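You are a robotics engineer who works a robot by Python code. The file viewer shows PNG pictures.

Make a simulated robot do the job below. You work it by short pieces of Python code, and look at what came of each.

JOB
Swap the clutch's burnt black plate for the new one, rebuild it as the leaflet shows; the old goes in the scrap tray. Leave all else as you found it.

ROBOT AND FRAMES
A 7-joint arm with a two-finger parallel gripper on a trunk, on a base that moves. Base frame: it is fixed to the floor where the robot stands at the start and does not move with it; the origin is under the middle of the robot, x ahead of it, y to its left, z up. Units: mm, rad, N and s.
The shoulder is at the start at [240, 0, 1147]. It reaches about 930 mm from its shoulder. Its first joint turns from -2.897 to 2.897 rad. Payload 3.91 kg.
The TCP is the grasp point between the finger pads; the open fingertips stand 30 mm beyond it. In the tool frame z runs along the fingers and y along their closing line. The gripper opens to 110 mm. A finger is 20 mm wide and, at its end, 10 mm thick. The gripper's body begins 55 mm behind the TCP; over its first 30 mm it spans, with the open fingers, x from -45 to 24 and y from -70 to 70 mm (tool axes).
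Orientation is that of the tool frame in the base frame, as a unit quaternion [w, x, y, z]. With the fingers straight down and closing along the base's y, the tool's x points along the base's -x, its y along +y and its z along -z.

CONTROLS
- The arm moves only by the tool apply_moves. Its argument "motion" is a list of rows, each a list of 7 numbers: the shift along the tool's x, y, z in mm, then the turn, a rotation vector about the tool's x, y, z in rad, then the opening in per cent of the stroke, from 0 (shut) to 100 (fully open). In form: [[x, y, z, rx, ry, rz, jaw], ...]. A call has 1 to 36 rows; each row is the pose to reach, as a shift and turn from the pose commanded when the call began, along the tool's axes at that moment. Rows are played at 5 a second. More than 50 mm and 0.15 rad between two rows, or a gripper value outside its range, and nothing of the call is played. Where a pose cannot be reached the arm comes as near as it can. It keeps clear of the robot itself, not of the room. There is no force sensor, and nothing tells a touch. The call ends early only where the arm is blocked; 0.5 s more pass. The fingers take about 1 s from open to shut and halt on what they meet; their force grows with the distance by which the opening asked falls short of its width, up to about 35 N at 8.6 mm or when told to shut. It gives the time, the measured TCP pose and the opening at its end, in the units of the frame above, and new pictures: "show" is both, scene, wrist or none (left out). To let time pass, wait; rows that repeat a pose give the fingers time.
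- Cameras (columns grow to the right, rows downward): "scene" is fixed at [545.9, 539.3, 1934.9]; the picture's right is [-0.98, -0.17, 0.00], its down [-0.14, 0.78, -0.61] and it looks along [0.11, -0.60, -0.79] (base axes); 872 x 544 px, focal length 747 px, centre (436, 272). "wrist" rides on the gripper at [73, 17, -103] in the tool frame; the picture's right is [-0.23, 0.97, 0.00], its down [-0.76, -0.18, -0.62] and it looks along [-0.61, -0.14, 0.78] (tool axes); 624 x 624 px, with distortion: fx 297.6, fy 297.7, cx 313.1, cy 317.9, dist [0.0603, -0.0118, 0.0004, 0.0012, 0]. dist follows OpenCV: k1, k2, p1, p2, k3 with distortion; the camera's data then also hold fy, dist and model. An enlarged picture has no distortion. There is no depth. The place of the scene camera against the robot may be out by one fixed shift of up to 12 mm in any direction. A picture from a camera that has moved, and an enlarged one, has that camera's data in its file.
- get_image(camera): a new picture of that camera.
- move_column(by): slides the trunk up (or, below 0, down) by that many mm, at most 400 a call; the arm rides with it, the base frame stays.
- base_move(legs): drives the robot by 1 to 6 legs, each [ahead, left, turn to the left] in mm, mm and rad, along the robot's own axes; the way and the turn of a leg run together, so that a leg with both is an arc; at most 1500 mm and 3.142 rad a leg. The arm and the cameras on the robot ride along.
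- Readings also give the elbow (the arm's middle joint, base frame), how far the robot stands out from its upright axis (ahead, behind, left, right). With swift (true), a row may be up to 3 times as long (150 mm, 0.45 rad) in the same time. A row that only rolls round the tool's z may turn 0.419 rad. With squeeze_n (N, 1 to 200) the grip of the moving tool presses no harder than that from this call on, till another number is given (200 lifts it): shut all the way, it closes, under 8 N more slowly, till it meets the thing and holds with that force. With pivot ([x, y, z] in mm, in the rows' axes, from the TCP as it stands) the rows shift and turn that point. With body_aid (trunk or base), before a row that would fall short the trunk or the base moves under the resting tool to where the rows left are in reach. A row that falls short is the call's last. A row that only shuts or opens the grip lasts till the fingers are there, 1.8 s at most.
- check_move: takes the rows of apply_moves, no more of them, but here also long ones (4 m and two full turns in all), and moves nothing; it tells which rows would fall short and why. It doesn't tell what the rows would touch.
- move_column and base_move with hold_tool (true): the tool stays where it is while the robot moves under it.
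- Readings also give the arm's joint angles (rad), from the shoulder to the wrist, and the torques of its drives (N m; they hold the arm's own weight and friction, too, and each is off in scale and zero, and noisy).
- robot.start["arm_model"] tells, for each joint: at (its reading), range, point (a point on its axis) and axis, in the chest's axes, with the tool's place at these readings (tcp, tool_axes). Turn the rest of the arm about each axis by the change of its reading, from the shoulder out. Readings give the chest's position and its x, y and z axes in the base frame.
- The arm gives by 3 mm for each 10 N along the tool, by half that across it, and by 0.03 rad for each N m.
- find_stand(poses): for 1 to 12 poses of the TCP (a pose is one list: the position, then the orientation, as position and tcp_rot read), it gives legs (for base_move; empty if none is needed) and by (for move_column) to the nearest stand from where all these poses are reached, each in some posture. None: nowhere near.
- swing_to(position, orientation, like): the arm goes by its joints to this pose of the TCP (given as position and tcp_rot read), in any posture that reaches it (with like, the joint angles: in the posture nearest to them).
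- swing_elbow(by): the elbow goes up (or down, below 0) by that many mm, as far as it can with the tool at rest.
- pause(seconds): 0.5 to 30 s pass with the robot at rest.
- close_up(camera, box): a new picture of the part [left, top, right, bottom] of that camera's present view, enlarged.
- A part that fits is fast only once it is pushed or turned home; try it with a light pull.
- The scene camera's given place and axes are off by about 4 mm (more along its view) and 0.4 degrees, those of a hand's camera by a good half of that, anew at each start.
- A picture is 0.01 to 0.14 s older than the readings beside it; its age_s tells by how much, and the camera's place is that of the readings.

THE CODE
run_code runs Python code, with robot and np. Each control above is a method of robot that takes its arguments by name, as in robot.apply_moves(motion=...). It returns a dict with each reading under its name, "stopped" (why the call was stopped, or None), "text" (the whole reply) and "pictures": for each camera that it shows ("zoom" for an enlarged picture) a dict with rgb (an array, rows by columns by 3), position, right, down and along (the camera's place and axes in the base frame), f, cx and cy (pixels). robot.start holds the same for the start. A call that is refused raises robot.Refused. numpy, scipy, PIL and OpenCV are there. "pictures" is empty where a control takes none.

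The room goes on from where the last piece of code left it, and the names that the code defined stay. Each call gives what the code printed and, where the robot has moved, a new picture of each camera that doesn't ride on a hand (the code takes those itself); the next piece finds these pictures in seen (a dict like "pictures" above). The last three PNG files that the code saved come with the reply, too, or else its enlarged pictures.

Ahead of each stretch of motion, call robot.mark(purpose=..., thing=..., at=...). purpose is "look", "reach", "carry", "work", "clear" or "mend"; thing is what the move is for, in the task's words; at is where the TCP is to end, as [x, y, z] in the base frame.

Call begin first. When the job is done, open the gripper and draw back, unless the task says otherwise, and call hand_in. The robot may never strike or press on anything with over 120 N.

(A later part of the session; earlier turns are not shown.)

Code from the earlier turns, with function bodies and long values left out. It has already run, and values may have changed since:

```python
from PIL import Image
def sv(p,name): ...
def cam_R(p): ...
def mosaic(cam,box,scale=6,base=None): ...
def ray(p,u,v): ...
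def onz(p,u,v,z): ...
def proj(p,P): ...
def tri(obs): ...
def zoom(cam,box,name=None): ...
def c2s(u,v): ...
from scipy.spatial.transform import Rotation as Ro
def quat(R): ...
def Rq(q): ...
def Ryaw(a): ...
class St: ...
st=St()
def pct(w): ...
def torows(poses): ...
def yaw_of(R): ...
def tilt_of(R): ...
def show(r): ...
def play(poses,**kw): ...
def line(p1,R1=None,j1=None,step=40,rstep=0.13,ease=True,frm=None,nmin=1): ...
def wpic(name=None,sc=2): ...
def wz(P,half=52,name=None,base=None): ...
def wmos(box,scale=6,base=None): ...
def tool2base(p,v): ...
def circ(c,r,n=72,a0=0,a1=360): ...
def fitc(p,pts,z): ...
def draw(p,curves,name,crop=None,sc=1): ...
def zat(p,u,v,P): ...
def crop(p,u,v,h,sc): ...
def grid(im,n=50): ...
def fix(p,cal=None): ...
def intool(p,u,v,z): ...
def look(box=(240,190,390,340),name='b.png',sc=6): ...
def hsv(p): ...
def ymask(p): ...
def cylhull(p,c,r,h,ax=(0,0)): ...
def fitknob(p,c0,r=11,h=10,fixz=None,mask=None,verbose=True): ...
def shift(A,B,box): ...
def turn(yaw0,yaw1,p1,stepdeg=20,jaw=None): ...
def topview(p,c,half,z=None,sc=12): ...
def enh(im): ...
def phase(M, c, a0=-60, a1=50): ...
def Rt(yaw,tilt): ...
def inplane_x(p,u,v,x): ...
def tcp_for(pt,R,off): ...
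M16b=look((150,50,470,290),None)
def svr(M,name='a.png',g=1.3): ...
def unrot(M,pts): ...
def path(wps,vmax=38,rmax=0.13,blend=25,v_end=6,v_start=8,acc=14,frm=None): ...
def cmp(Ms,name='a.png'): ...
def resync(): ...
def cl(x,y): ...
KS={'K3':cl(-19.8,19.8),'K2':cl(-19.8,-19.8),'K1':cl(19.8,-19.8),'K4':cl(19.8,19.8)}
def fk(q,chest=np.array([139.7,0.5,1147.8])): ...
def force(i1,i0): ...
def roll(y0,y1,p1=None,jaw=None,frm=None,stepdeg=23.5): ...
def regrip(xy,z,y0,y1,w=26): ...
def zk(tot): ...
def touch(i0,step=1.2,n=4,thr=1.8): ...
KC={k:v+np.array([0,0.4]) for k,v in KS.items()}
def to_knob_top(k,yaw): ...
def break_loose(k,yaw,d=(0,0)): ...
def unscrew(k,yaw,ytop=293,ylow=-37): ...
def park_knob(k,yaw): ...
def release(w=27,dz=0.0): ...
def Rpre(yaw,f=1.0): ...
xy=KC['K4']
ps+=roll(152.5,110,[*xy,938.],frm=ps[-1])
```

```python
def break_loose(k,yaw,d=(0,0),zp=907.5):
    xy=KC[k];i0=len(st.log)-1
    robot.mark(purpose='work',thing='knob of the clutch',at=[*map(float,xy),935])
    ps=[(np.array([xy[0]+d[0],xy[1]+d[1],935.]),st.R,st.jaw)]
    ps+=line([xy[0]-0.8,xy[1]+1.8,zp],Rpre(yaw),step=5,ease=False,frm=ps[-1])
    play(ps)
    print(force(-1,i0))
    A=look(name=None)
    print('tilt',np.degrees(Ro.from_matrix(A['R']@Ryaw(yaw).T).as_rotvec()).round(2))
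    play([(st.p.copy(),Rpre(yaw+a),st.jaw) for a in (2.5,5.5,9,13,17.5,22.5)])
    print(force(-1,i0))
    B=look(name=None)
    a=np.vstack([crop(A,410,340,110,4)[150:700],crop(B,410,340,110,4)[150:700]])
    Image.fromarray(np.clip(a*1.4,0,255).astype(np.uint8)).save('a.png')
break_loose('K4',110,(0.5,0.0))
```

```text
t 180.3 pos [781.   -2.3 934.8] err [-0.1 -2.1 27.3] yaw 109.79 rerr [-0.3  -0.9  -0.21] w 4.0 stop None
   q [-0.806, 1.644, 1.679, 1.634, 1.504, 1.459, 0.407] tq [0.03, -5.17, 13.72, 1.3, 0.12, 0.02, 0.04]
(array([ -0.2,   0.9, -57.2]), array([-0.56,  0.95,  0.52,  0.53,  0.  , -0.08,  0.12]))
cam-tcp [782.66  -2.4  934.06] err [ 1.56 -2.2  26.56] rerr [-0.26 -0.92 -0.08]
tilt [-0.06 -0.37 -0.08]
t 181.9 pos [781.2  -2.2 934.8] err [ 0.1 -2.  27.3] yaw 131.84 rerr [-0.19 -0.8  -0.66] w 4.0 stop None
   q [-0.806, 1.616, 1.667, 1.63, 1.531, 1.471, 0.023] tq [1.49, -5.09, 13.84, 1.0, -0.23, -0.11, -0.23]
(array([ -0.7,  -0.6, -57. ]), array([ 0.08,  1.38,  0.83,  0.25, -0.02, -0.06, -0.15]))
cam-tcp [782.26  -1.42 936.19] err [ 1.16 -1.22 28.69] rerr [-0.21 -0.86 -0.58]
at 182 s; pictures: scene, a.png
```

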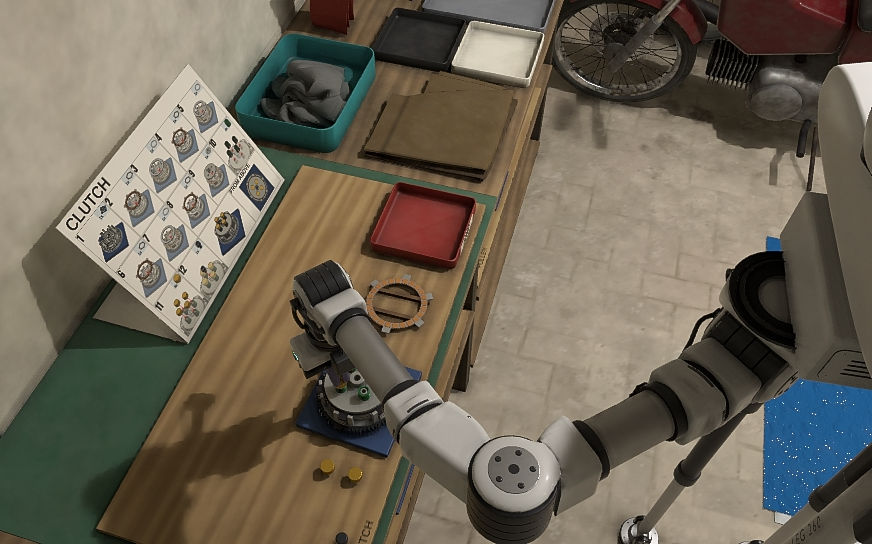

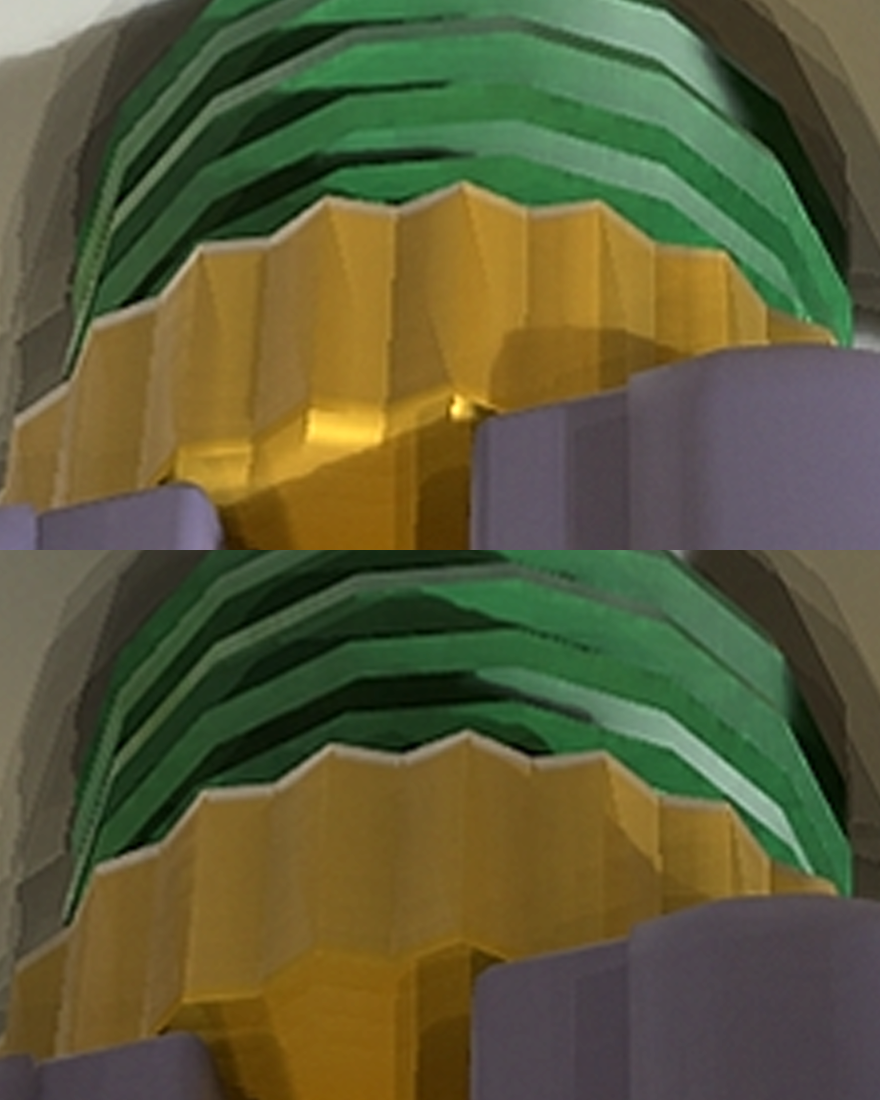

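```python
def unscrew(k,yaw,ynow,ytop=293,ylow=-35):
    xy=KC[k]
    robot.mark(purpose='work',thing='knob of the clutch',at=[*map(float,xy),932])
    ps=[(np.array([xy[0],xy[1]+1.2,917.]),Ryaw(ynow+7),st.jaw)]
    ps+=roll(ynow+7,ytop,frm=ps[-1],p1=[xy[0],xy[1]+1.2,921])
    tot=ytop-yaw
    ps+=[(np.array([*xy,936.]),Ryaw(ytop),st.jaw),(np.array([*xy,941.]),Ryaw(ytop),pct(26))]
    ps+=roll(ytop,ylow,frm=ps[-1])
    p=np.array([*xy,925.0+tot/360*0.8])
    ps+=line(p,step=9,frm=ps[-1])+[(p,Ryaw(ylow),0)]
    play(ps)
    for s in range(4):
        ps=regrip(xy,925.0+tot/360*0.8,ytop,ylow) if s>0 else []
        if s==3: play(ps);ps=[]
        i0=len(st.log)-1
        frm=ps[-1] if ps else None
        tot+=ytop-ylow
        z=925.0+tot/360*0.8
        if s<3: ps+=roll(ylow,ytop,[*xy,z+0.3],frm=frm)
        else:
            ps=roll(ylow,ylow+94,[*xy,z+2.4]);ps+=roll(ylow+94,ytop,[*xy,z+3.0],frm=ps[-1])
        play(ps)
    F=force(-1,i0)[0];print(tot,F)
    return tot,F
unscrew('K4',110,132.5,ytop=296,ylow=-33)
M68=look()
```

```text
t 188.2 pos [782.   -2.5 924.7] err [ 0.1  -0.5  -0.71] yaw -32.99 rerr [0.03 0.11 0.01] w 20.3 stop None
   q [-0.813, 1.59, 1.644, 1.639, 1.553, 1.497, 2.894] tq [1.77, 15.05, -10.12, 0.56, -0.31, -0.45, 0.0]
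t 191.5 pos [781.9  -2.9 926.6] err [ 0.   -0.9   0.16] yaw -64.17 rerr [ 0.04 -0.16 -0.17] w 20.3 stop None
   q [-0.815, 1.587, 1.651, 1.642, 1.562, 1.491, -2.85] tq [1.03, 14.91, -9.38, 0.65, -0.1, -0.05, -0.09]
t 199.3 pos [781.9  -2.8 926.6] err [ 0.   -0.8  -0.58] yaw -64.11 rerr [ 0.12  0.19 -0.11] w 20.3 stop None
   q [-0.813, 1.585, 1.651, 1.639, 1.56, 1.492, -2.848] tq [2.32, 15.21, -9.83, 0.49, -0.26, -0.53, -0.07]
t 207.1 pos [782.1  -2.  927. ] err [ 0.2   0.   -0.91] yaw -64.17 rerr [-0.06 -0.1  -0.17] w 20.3 stop None
   q [-0.815, 1.611, 1.658, 1.644, 1.538, 1.478, -2.847] tq [1.16, 15.69, -9.29, 0.24, -0.17, 0.12, -0.07]
t 211.5 pos [782.   -1.8 926.7] err [ 0.1   0.2  -0.91] yaw -33.10 rerr [ 0.03  0.11 -0.1 ] w 20.4 stop None
   q [-0.815, 1.59, 1.641, 1.644, 1.559, 1.501, 2.892] tq [1.99, 15.35, -9.3, 1.28, -0.46, -0.05, -0.09]
t 214.8 pos [781.4  -3.  930.4] err [-0.5  -1.   -0.94] yaw -64.01 rerr [ 0.04 -0.16 -0.01] w 20.4 stop None
   q [-0.815, 1.618, 1.662, 1.648, 1.534, 1.475, -2.854] tq [0.41, 15.24, -9.54, 0.23, 0.11, -0.07, -0.05]
1502 [ 1.9  1.7 -0.3]
cam-tcp [781.1   -3.53 931.05] err [-0.8  -1.53 -0.29] rerr [-0.06 -0.26  0.12]
at 215 s; pictures: scene, b.png
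```

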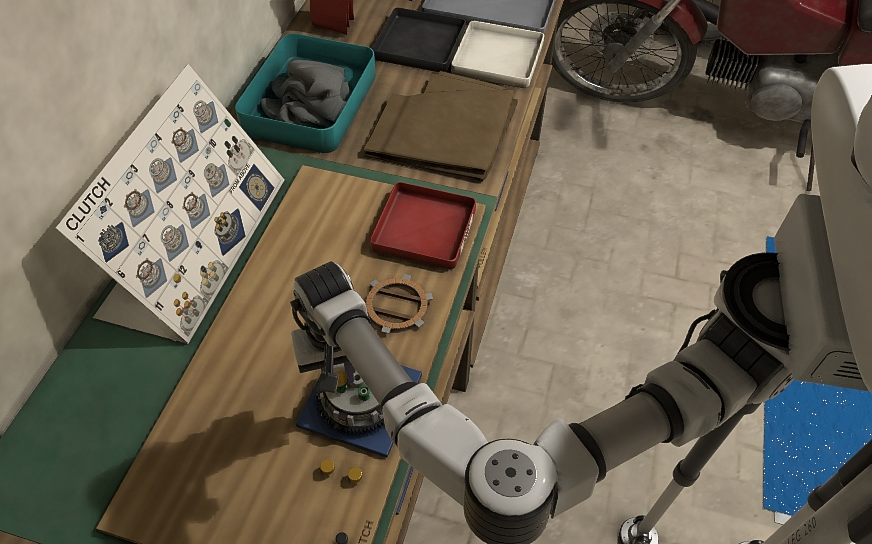

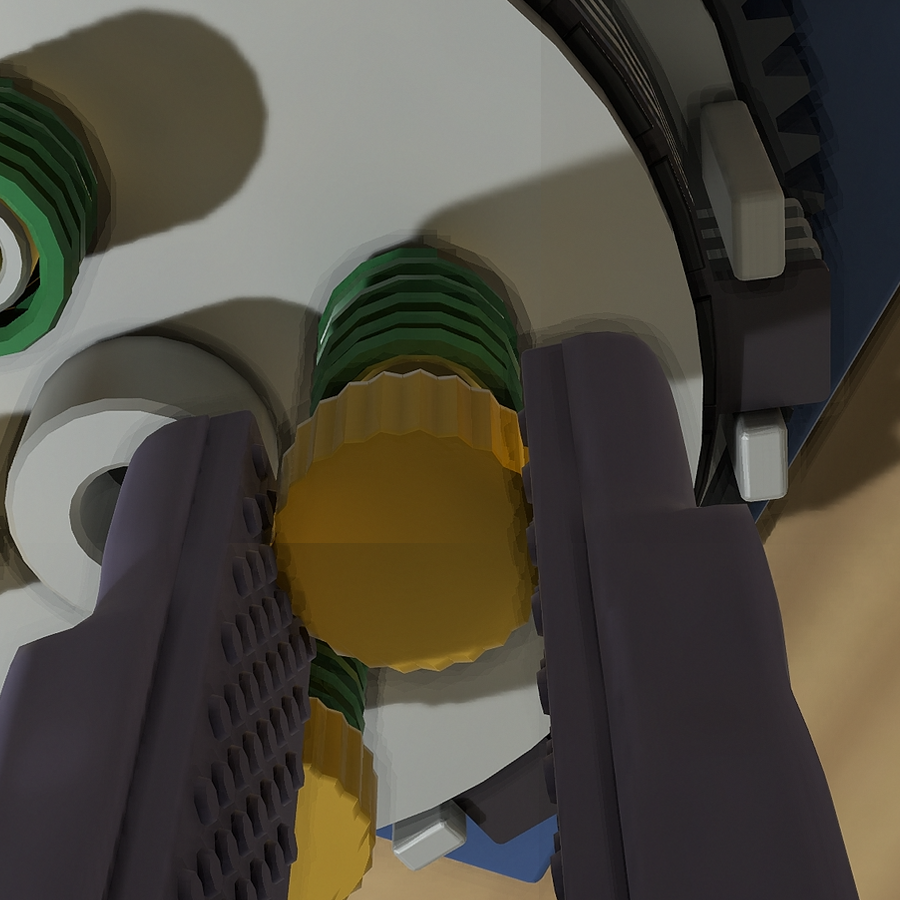

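```python
F=park_knob('K4',205)
release(27,max(0,(-F[2]-2)*0.3) if F[2]<-3.5 else 0)
M69=look(name='a.png')
KC['K1']=KS['K1']+np.array([-0.1,0.2])
to_knob_top('K1',108)
M70=look()
```

```text
t 218.8 pos [823.9 102.5 854.2] err [-1.1 -2.5 -1.8] yaw -155.18 rerr [ 0.05 -0.22 -0.18] w 20.4 stop None
   q [-0.866, 1.487, 1.719, 1.379, 1.628, 1.407, -0.958] tq [0.82, 16.96, -8.98, 0.54, -0.02, 0.0, -0.02]
t 219.4 pos [825.1 103.7 850.6] err [ 0.1 -1.3 -0.2] yaw -155.18 rerr [ 0.19 -0.31 -0.18] w 20.4 stop None
   q [-0.864, 1.484, 1.723, 1.374, 1.632, 1.403, -0.956] tq [0.09, 14.94, -7.25, 0.93, -0.07, 0.08, -0.06]
F [-0.5  0.  -4.2]
t 220.4 pos [824.7 105.2 849.3] err [-0.3   0.2  -2.16] yaw -155.04 rerr [-0.02  0.11 -0.04] w 27.2 stop None
   q [-0.86, 1.48, 1.723, 1.367, 1.628, 1.405, -0.951] tq [0.21, 17.81, -9.17, 0.68, 0.03, 0.05, -0.03]
cam-tcp [825.05 104.65 849.3 ] err [ 0.05 -0.35 -2.16] rerr [ 0.    0.16 -0.11]
t 224.8 pos [774.6 -41.8 937. ] err [-0.66 -0.93 -0.5 ] yaw 107.98 rerr [-0.04 -0.25 -0.02] w 2.3 stop None
   q [-0.756, 1.566, 1.607, 1.669, 1.581, 1.532, 0.344] tq [0.87, 15.76, -9.6, 0.18, -0.05, 0.04, -0.01]
cam-tcp [775.06 -42.52 936.03] err [-0.2  -1.66 -1.47] rerr [-0.04 -0.19  0.06]
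at 225 s; pictures: scene, a.png, b.png
```

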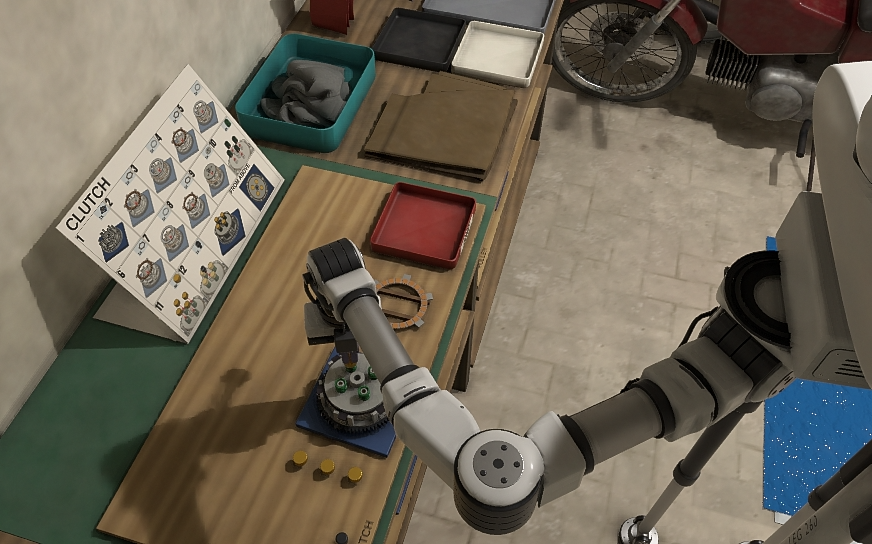

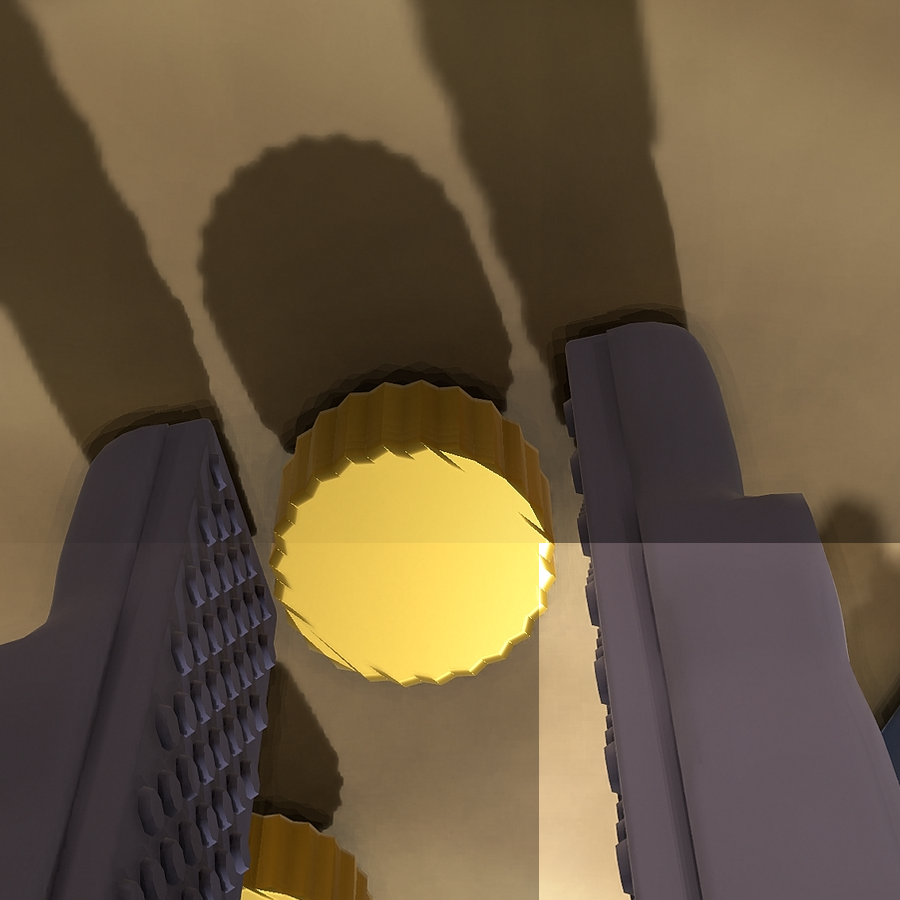

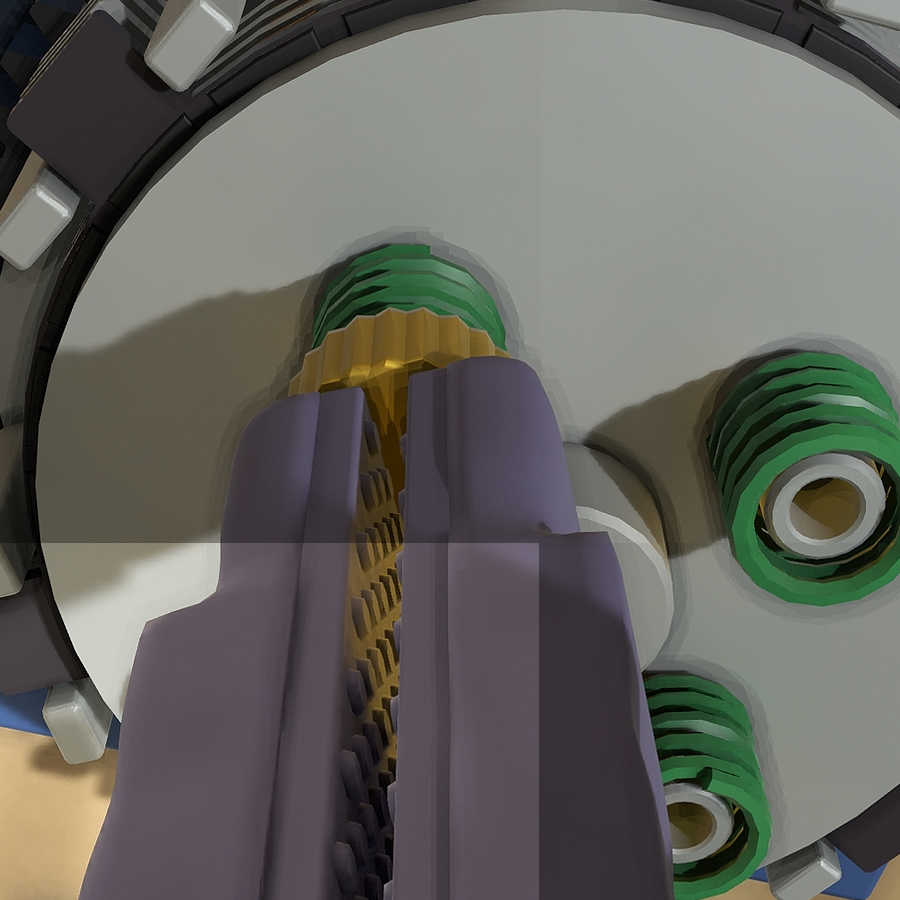

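```python
KC['K1']=KC['K1']+np.array([0.3,-0.2])
break_loose('K1',108,(0.5,0.1))
```

```text
t 226.5 pos [775.4 -41.7 935.1] err [ 0.64 -2.43 27.6 ] yaw 107.82 rerr [-0.11 -0.62 -0.18] w 2.3 stop None
   q [-0.75, 1.559, 1.616, 1.653, 1.587, 1.527, 0.356] tq [1.56, -4.55, 13.59, 0.95, -0.39, -0.19, -0.06]
(array([ -0.7,  -1.5, -57.3]), array([-0.14,  1.03,  0.62,  0.43,  0.01, -0.05, -0.05]))
cam-tcp [775.78 -41.86 934.94] err [ 1.02 -2.6  27.44] rerr [-0.22 -0.85 -0.18]
tilt [-0.02 -0.3  -0.18]
t 228.0 pos [775.2 -41.5 935.1] err [ 0.44 -2.23 27.6 ] yaw 129.43 rerr [-0.45 -0.81 -1.07] w 2.3 stop None
   q [-0.754, 1.557, 1.613, 1.656, 1.587, 1.525, -0.019] tq [1.07, -4.94, 13.13, 0.39, -0.38, -0.16, -0.4]
(array([ -0.4,  -1.5, -57. ]), array([-0.6 ,  0.39,  0.23, -0.01, -0.05, -0.06, -0.39]))
cam-tcp [773.95 -40.91 935.26] err [-0.81 -1.64 27.76] rerr [-0.38 -0.96 -0.9 ]
at 228 s; pictures: scene, a.png
```

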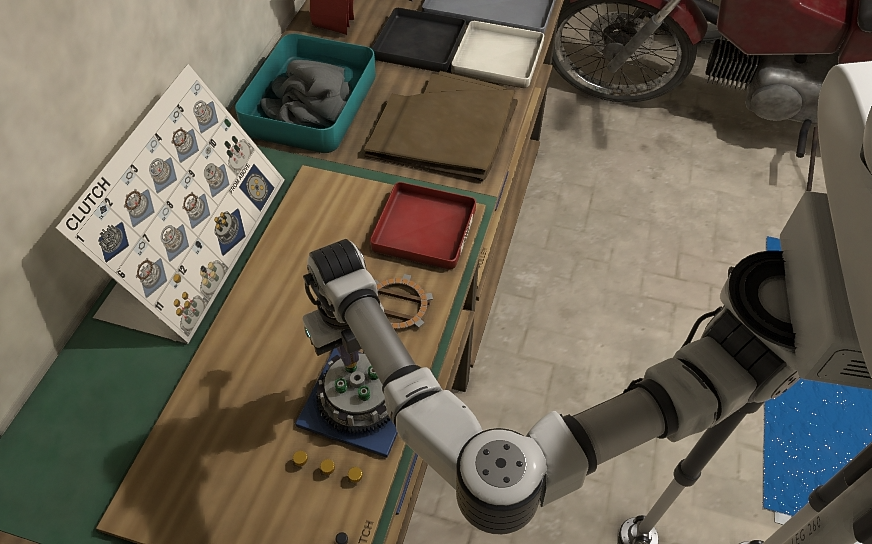

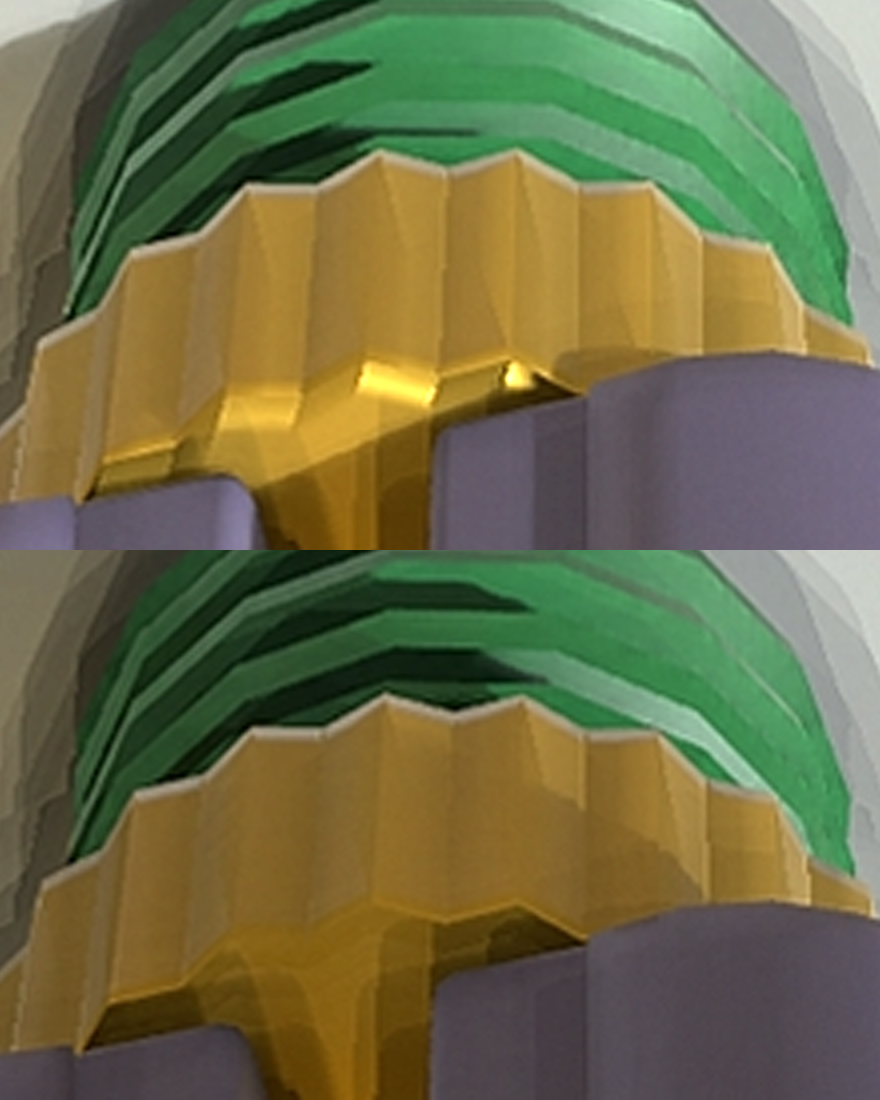

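```python
play([(st.p.copy(),Rpre(108+a),st.jaw) for a in (29,36.5,44.5,52.5)])
unscrew('K1',108,160.5,ytop=294,ylow=-35)
M71=look()
```

```text
t 229.1 pos [775.  -41.7 935.2] err [ 0.24 -2.43 27.7 ] yaw 159.83 rerr [-0.39 -0.98 -0.67] w 2.3 stop None
   q [-0.754, 1.557, 1.613, 1.656, 1.588, 1.527, -0.55] tq [1.14, -4.36, 13.82, 0.16, 0.21, -0.47, -0.28]
t 235.4 pos [775.6 -41.9 924. ] err [ 0.04 -0.83 -1.41] yaw -35.06 rerr [ 0.11 -0.03 -0.06] w 20.5 stop None
   q [-0.752, 1.543, 1.611, 1.662, 1.606, 1.536, 2.843] tq [1.65, 15.22, -9.53, 1.39, -0.48, -0.04, -0.03]
t 238.6 pos [774.8 -42.  925.9] err [-0.76 -0.93 -0.54] yaw -66.17 rerr [-0.22 -0.13 -0.17] w 20.5 stop None
   q [-0.756, 1.457, 1.531, 1.663, 1.679, 1.618, -2.889] tq [0.9, 14.89, -9.33, 1.02, -0.15, 0.27, -0.04]
t 247.0 pos [775.1 -41.  926.2] err [-0.46  0.07 -0.98] yaw -65.92 rerr [0.03 0.25 0.08] w 20.5 stop None
   q [-0.745, 1.649, 1.695, 1.662, 1.503, 1.443, -2.899] tq [2.02, 15.01, -9.99, 0.3, -0.24, -0.49, -0.08]
t 255.0 pos [775.2 -41.  926.3] err [-0.36  0.07 -1.61] yaw -65.92 rerr [-0.1   0.06  0.08] w 20.2 stop None
   q [-0.749, 1.648, 1.693, 1.663, 1.503, 1.44, -2.897] tq [0.72, 17.75, -10.97, -0.49, -0.24, -0.08, -0.09]
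t 259.4 pos [775.6 -41.1 926.4] err [ 0.04 -0.03 -1.21] yaw -35.28 rerr [-0.14 -0.07 -0.28] w 20.2 stop None
   q [-0.752, 1.613, 1.649, 1.662, 1.534, 1.487, 2.85] tq [1.77, 15.12, -9.3, 0.3, -0.37, 0.01, -0.09]
t 262.7 pos [775.4 -41.3 930.6] err [-0.16 -0.23 -0.74] yaw -65.92 rerr [-0.22 -0.13  0.08] w 20.2 stop None
   q [-0.735, 1.758, 1.773, 1.669, 1.401, 1.351, -2.885] tq [-0.03, 15.67, -9.44, -0.98, 0.05, 0.02, -0.06]
1502 [1.6 1.6 0.7]
cam-tcp [776.   -42.08 931.26] err [ 0.44 -1.02 -0.08] rerr [-0.17 -0.14  0.11]
at 263 s; pictures: scene, b.png
```

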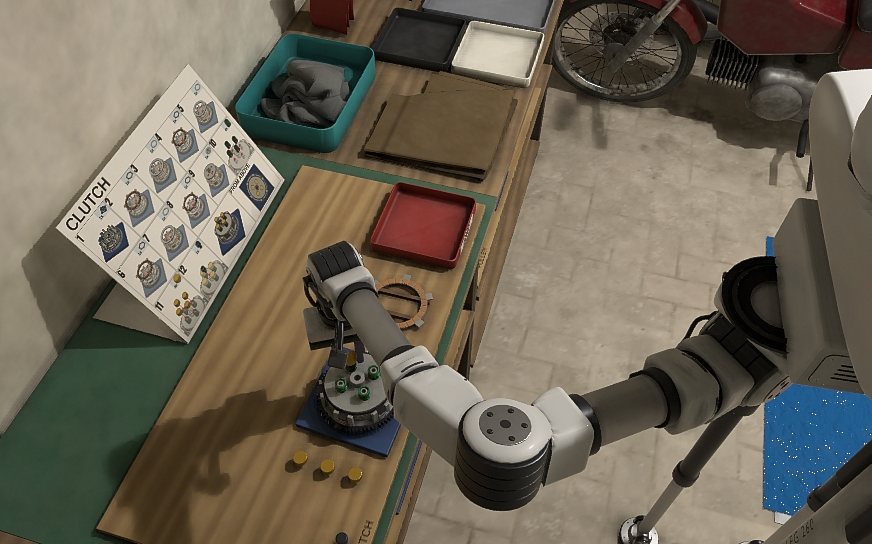

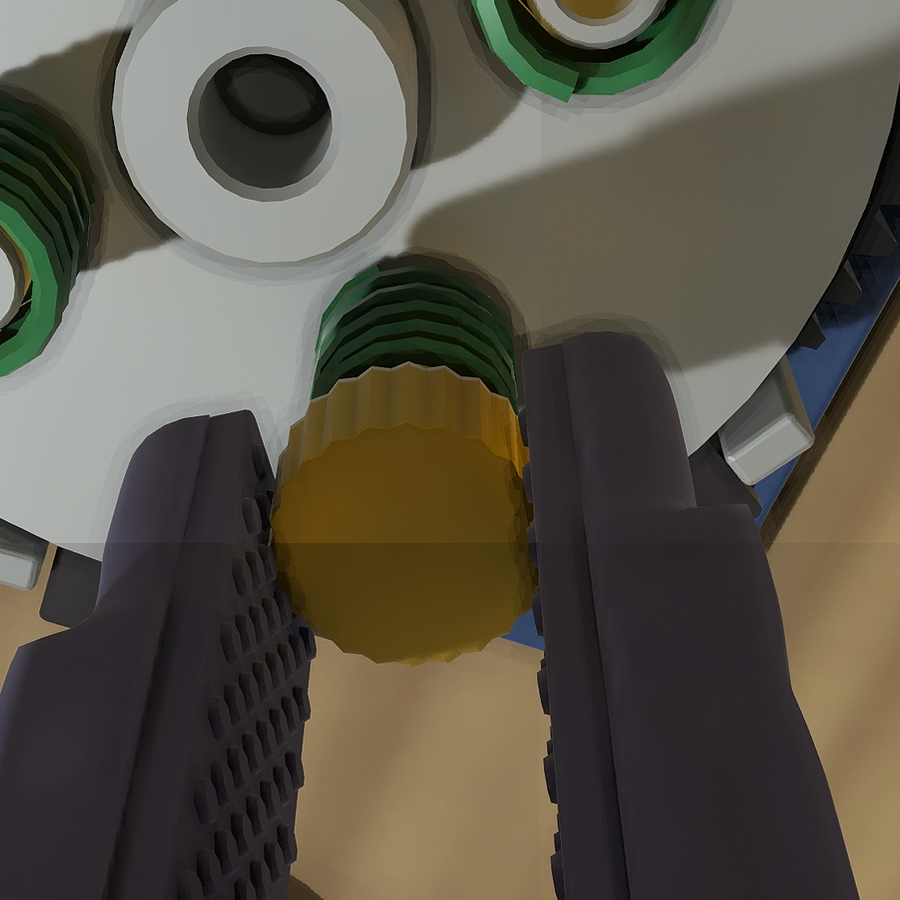

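```python
F=park_knob('K1',200)
release(27,max(0,(-F[2]-2)*0.3) if F[2]<-3.5 else 0)
M72=look(name='a.png')
C16=np.array([760.1,-17.4])
rim=unrot(M16b,[(400,910),(418,805),(482,690),(455,1080),(540,1180),(680,1260),(830,1303),(1040,1312),(1290,1277),(1490,1207),(1690,1045),(1760,920),(1783,790),(1765,690),(1700,580),(1600,505)])
for z in (874,875,876,877): print(z,fitc(M16b,rim,z)[:2])
u=(M16b['position'][:2]-C16);u/=np.linalg.norm(u)
for r_ in (53,53.5):
    print('rim top/bottom',zat(M16b,*unrot(M16b,[(1030,1312)])[0],C16+u*r_),zat(M16b,*unrot(M16b,[(1035,1392)])[0],C16+u*r_))
print('boss bottom/top',zat(M16b,*unrot(M16b,[(1065,780)])[0],C16+u*12),zat(M16b,*unrot(M16b,[(1050,604)])[0],C16+u*12))
```

```text
t 266.8 pos [869.3  97.4 853.7] err [-0.7 -2.6 -2.3] yaw -160.08 rerr [ 0.11  0.02 -0.08] w 20.2 stop None
   q [-0.719, 1.545, 1.785, 1.148, 1.508, 1.363, -0.773] tq [-0.07, 19.42, -8.17, -0.06, 0.12, -0.09, -0.09]
t 267.4 pos [869.7  97.4 851.4] err [-0.3 -2.6  0.6] yaw -159.96 rerr [ 0.02 -0.11  0.04] w 20.2 stop None
   q [-0.721, 1.541, 1.787, 1.147, 1.51, 1.358, -0.771] tq [-0.5, 16.88, -6.87, -0.82, 0.3, -0.06, -0.02]
F [ 0.4  0.9 -4.5]
t 268.3 pos [869.5 100.3 849.8] err [-0.5   0.3  -1.75] yaw -159.96 rerr [-0.19 -0.27  0.04] w 27.4 stop None
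   q [-0.723, 1.538, 1.789, 1.147, 1.511, 1.354, -0.771] tq [0.73, 19.37, -8.22, -0.21, 0.09, 0.02, -0.07]
cam-tcp [869.15  99.52 849.2 ] err [-0.85 -0.48 -2.35] rerr [-0.02 -0.24  0.1 ]
874 (array([763.  , -18.79, 874.  ]), np.float64(53.86))
875 (array([761.54, -18.33, 875.  ]), np.float64(53.26))
876 (array([760.09, -17.87, 876.  ]), np.float64(52.67))
877 (array([758.64, -17.41, 877.  ]), np.float64(52.07))
rim top/bottom [710.97162207   4.92203514 878.10810627] [711.03183229   5.37262866 873.58034553]
rim top/bottom [710.48537492   5.03103879 878.637269  ] [710.54521591   5.47886912 874.13727396]
boss bottom/top [748.85818151 -13.12740081 877.193804  ] [748.55938692 -14.09662155 891.14572892]
at 268 s; pictures: scene, a.png
```

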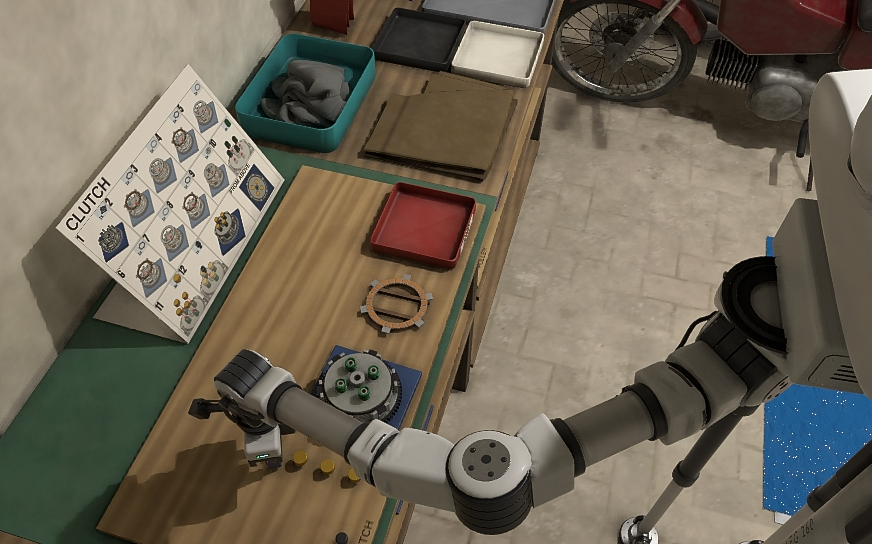

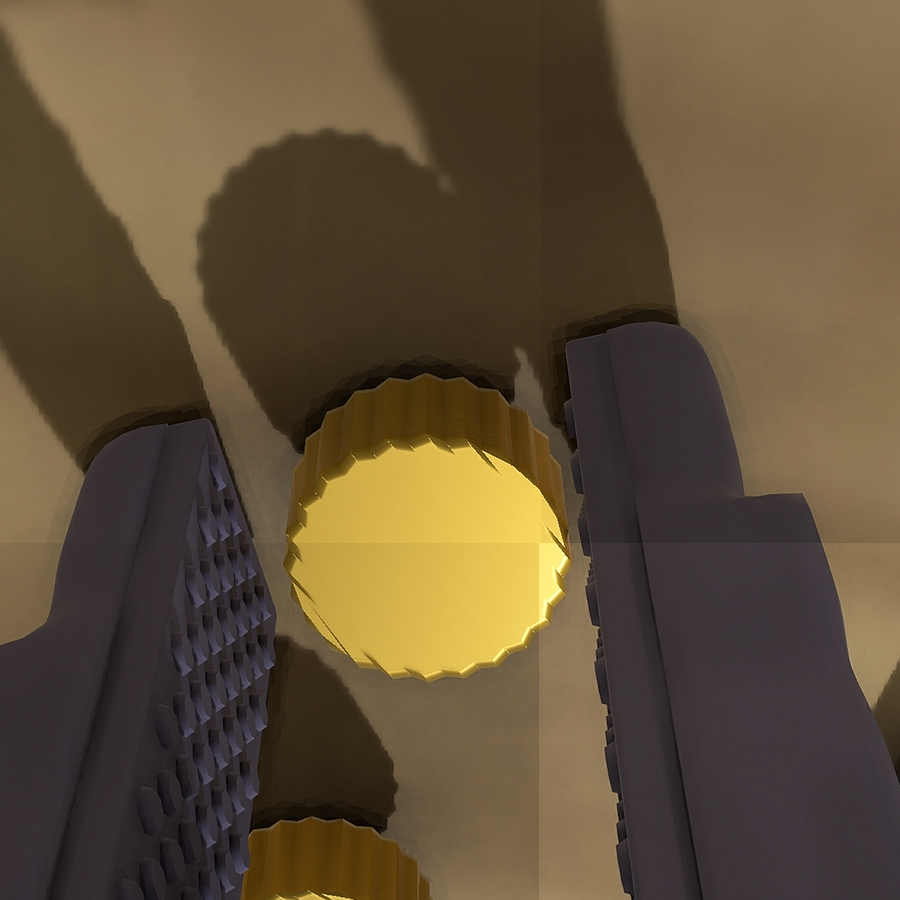

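```python
S=robot.get_image(camera='scene')['pictures']['scene']; sv(S,'a.png')
Z=zoom('scene',[300,170,560,370],'b.png')
W=wpic('c.png')
```

```text
at 268 s; pictures: a.png, b.png, c.png
```

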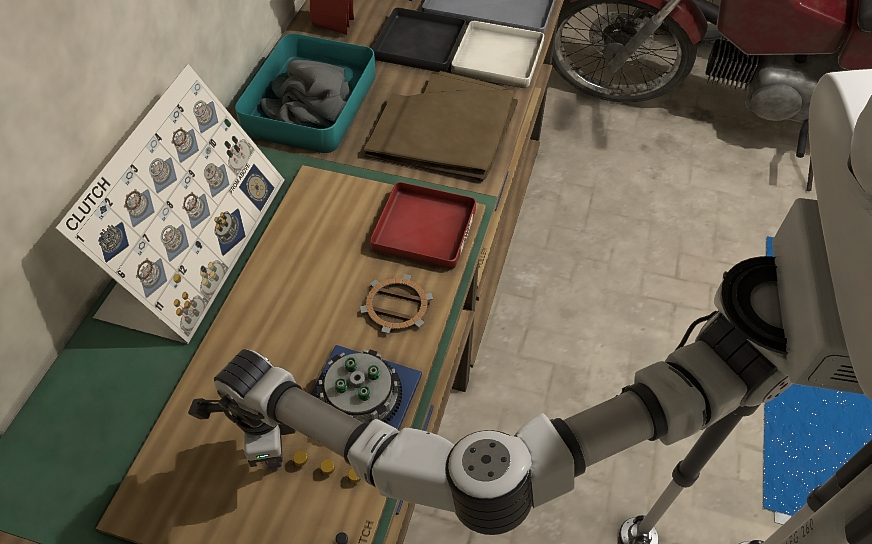

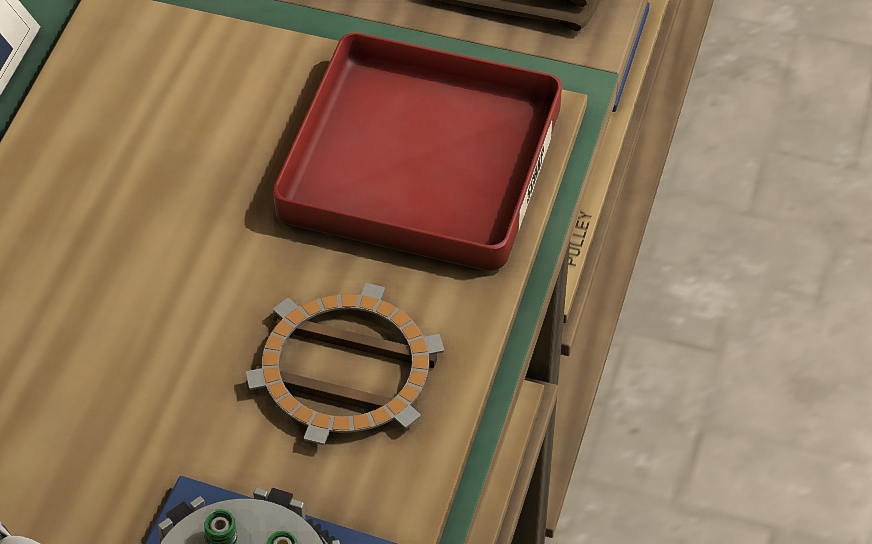

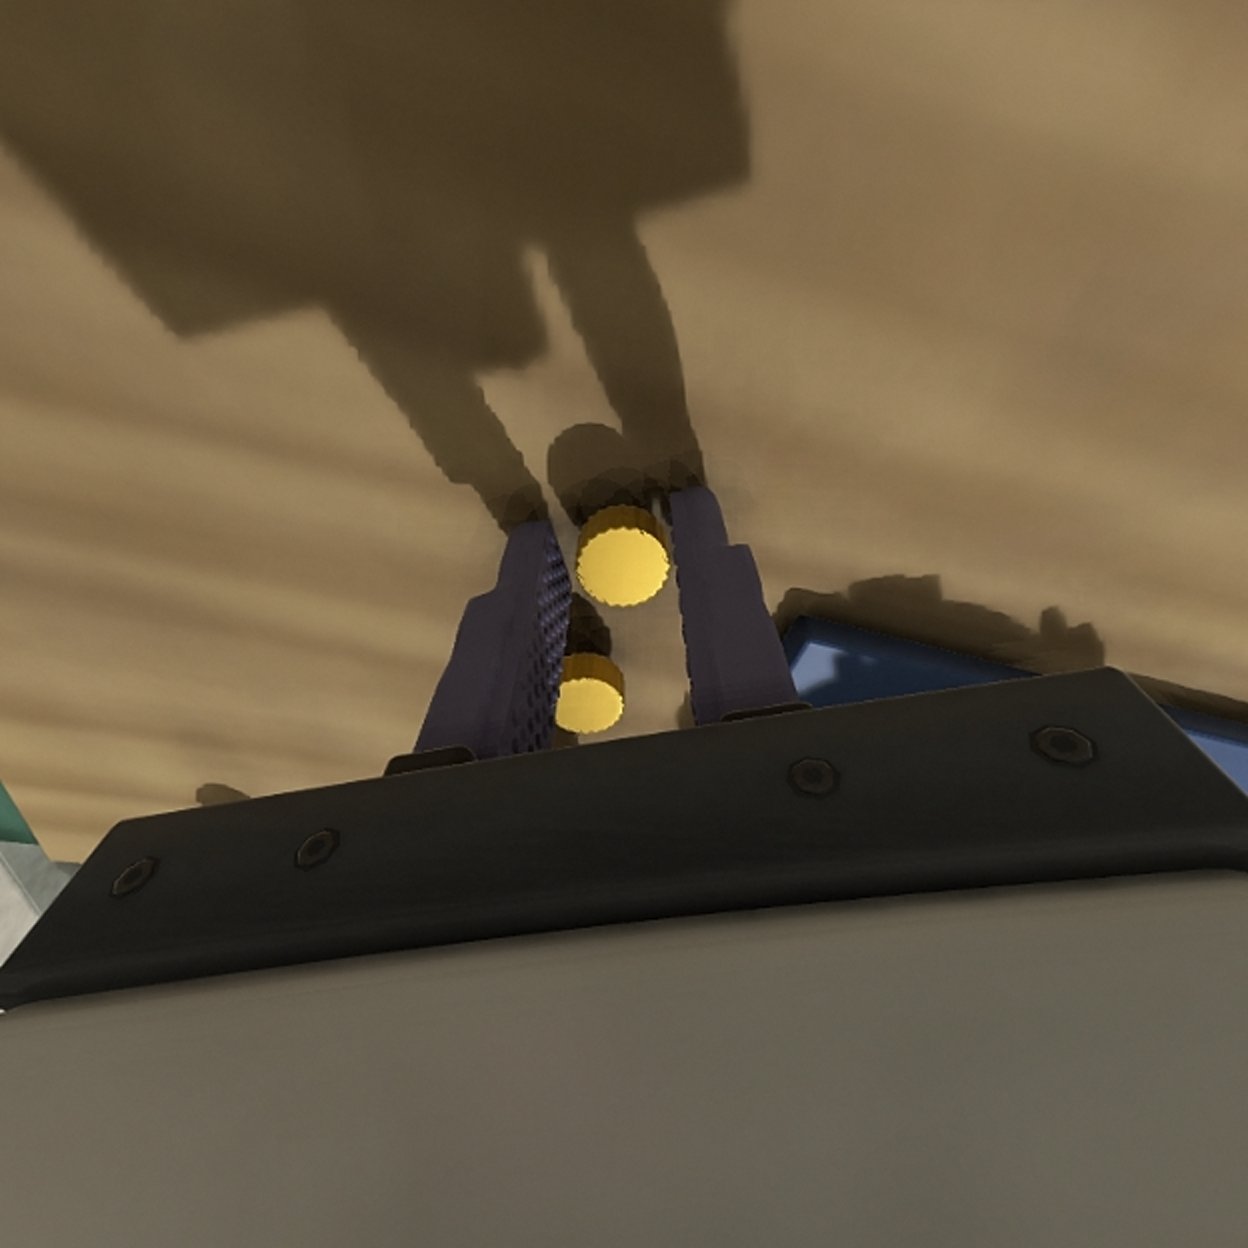

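```python
Z=zoom('scene',[150,120,295,265]); 
Z2=zoom('scene',[100,200,245,345]);
Image.fromarray(np.rot90(Z['rgb'].astype(np.uint8),-1)).resize((1088,1744),Image.LANCZOS).crop((0,300,1088,1450)).save('a.png')
Image.fromarray(np.rot90(Z2['rgb'].astype(np.uint8),-1)).resize((1088,1744),Image.LANCZOS).crop((0,300,1088,1450)).save('b.png')
Z3=zoom('scene',[290,335,435,430],'c.png')
print(Z['rgb'].shape)
```

```text
(544, 872, 3)
at 268 s; pictures: a.png, b.png, c.png
```

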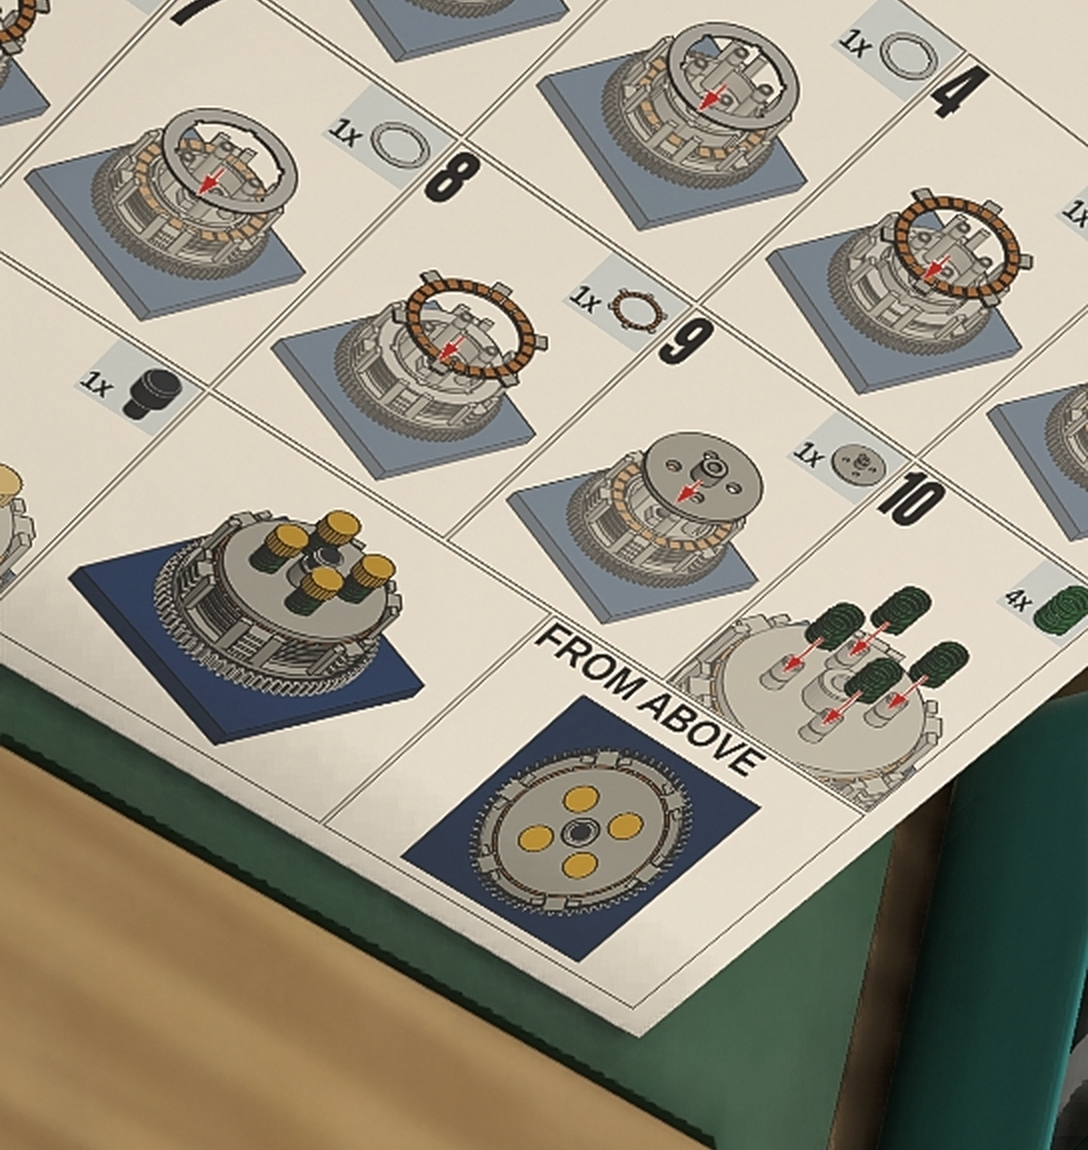

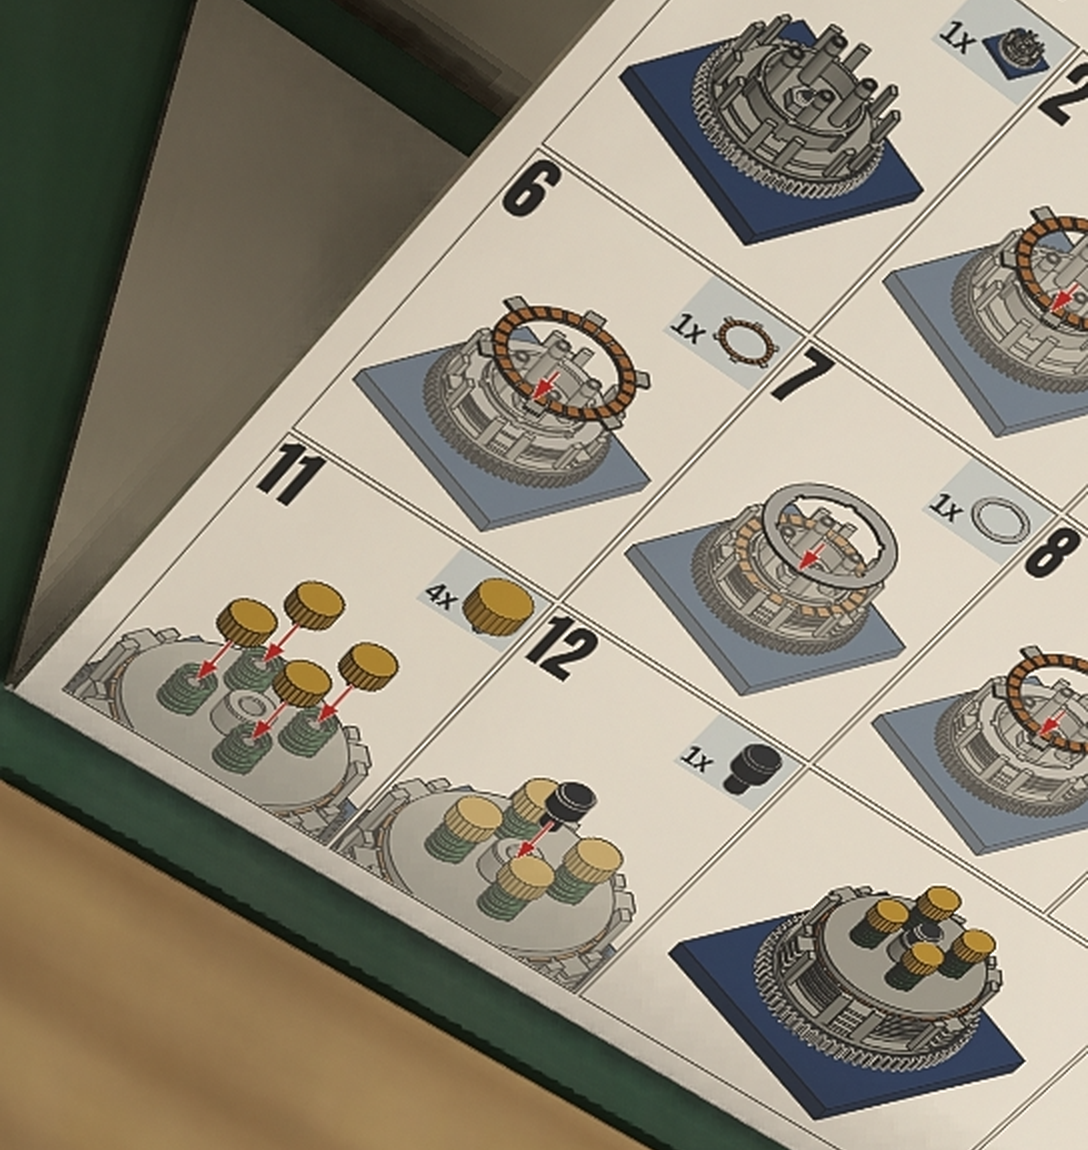

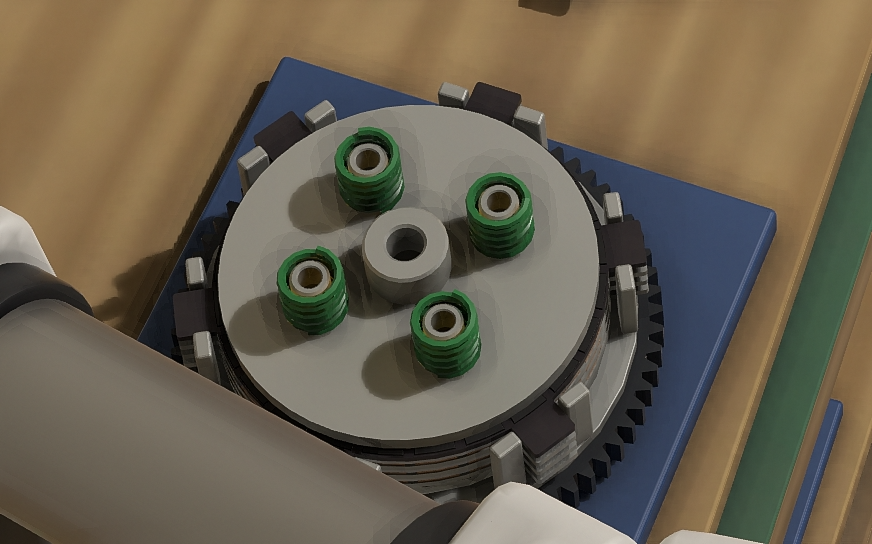

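```python
SY={'K4':215.25,'K2':215.25,'K3':125.25,'K1':125.25}
SP={'K4':np.array([880,148.]),'K2':np.array([835,153.]),'K3':np.array([745,163.]),'K1':np.array([790,158.])}
ZS=916.0
k='K4';xy=KC[k]
robot.mark(purpose='reach',thing='spring of the clutch',at=[*map(float,xy),ZS])
ps=[(st.p+[0.3,-0.9,4],st.R,st.jaw),(st.p+[0.4,-1.1,13],st.R,st.jaw)]
ps+=path([([870.4,98.9,935],),([*xy,962],Ryaw(SY[k])),([*xy,ZS],)],frm=ps[-1],vmax=44,blend=26,v_start=14,v_end=4)
print(len(ps))
play(ps)
M=look()
draw(M,[circ([*xy,895.4],9.15),circ([*xy,893],5.5)],'a.png')
```

```text
10
t 270.8 pos [783.   -2.1 914.9] err [ 1.1 -0.1 -1.1] yaw -144.83 rerr [-0.33 -0.1  -0.08] w 27.4 stop None
   q [-0.805, 1.662, 1.728, 1.639, 1.489, 1.405, -1.433] tq [0.18, 16.31, -9.09, -0.41, -0.1, -0.01, -0.07]
cam-tcp [783.34  -2.91 916.  ] err [ 1.44 -0.91  0.  ] rerr [-0.22 -0.01 -0.06]
at 271 s; pictures: scene, b.png, a.png
```

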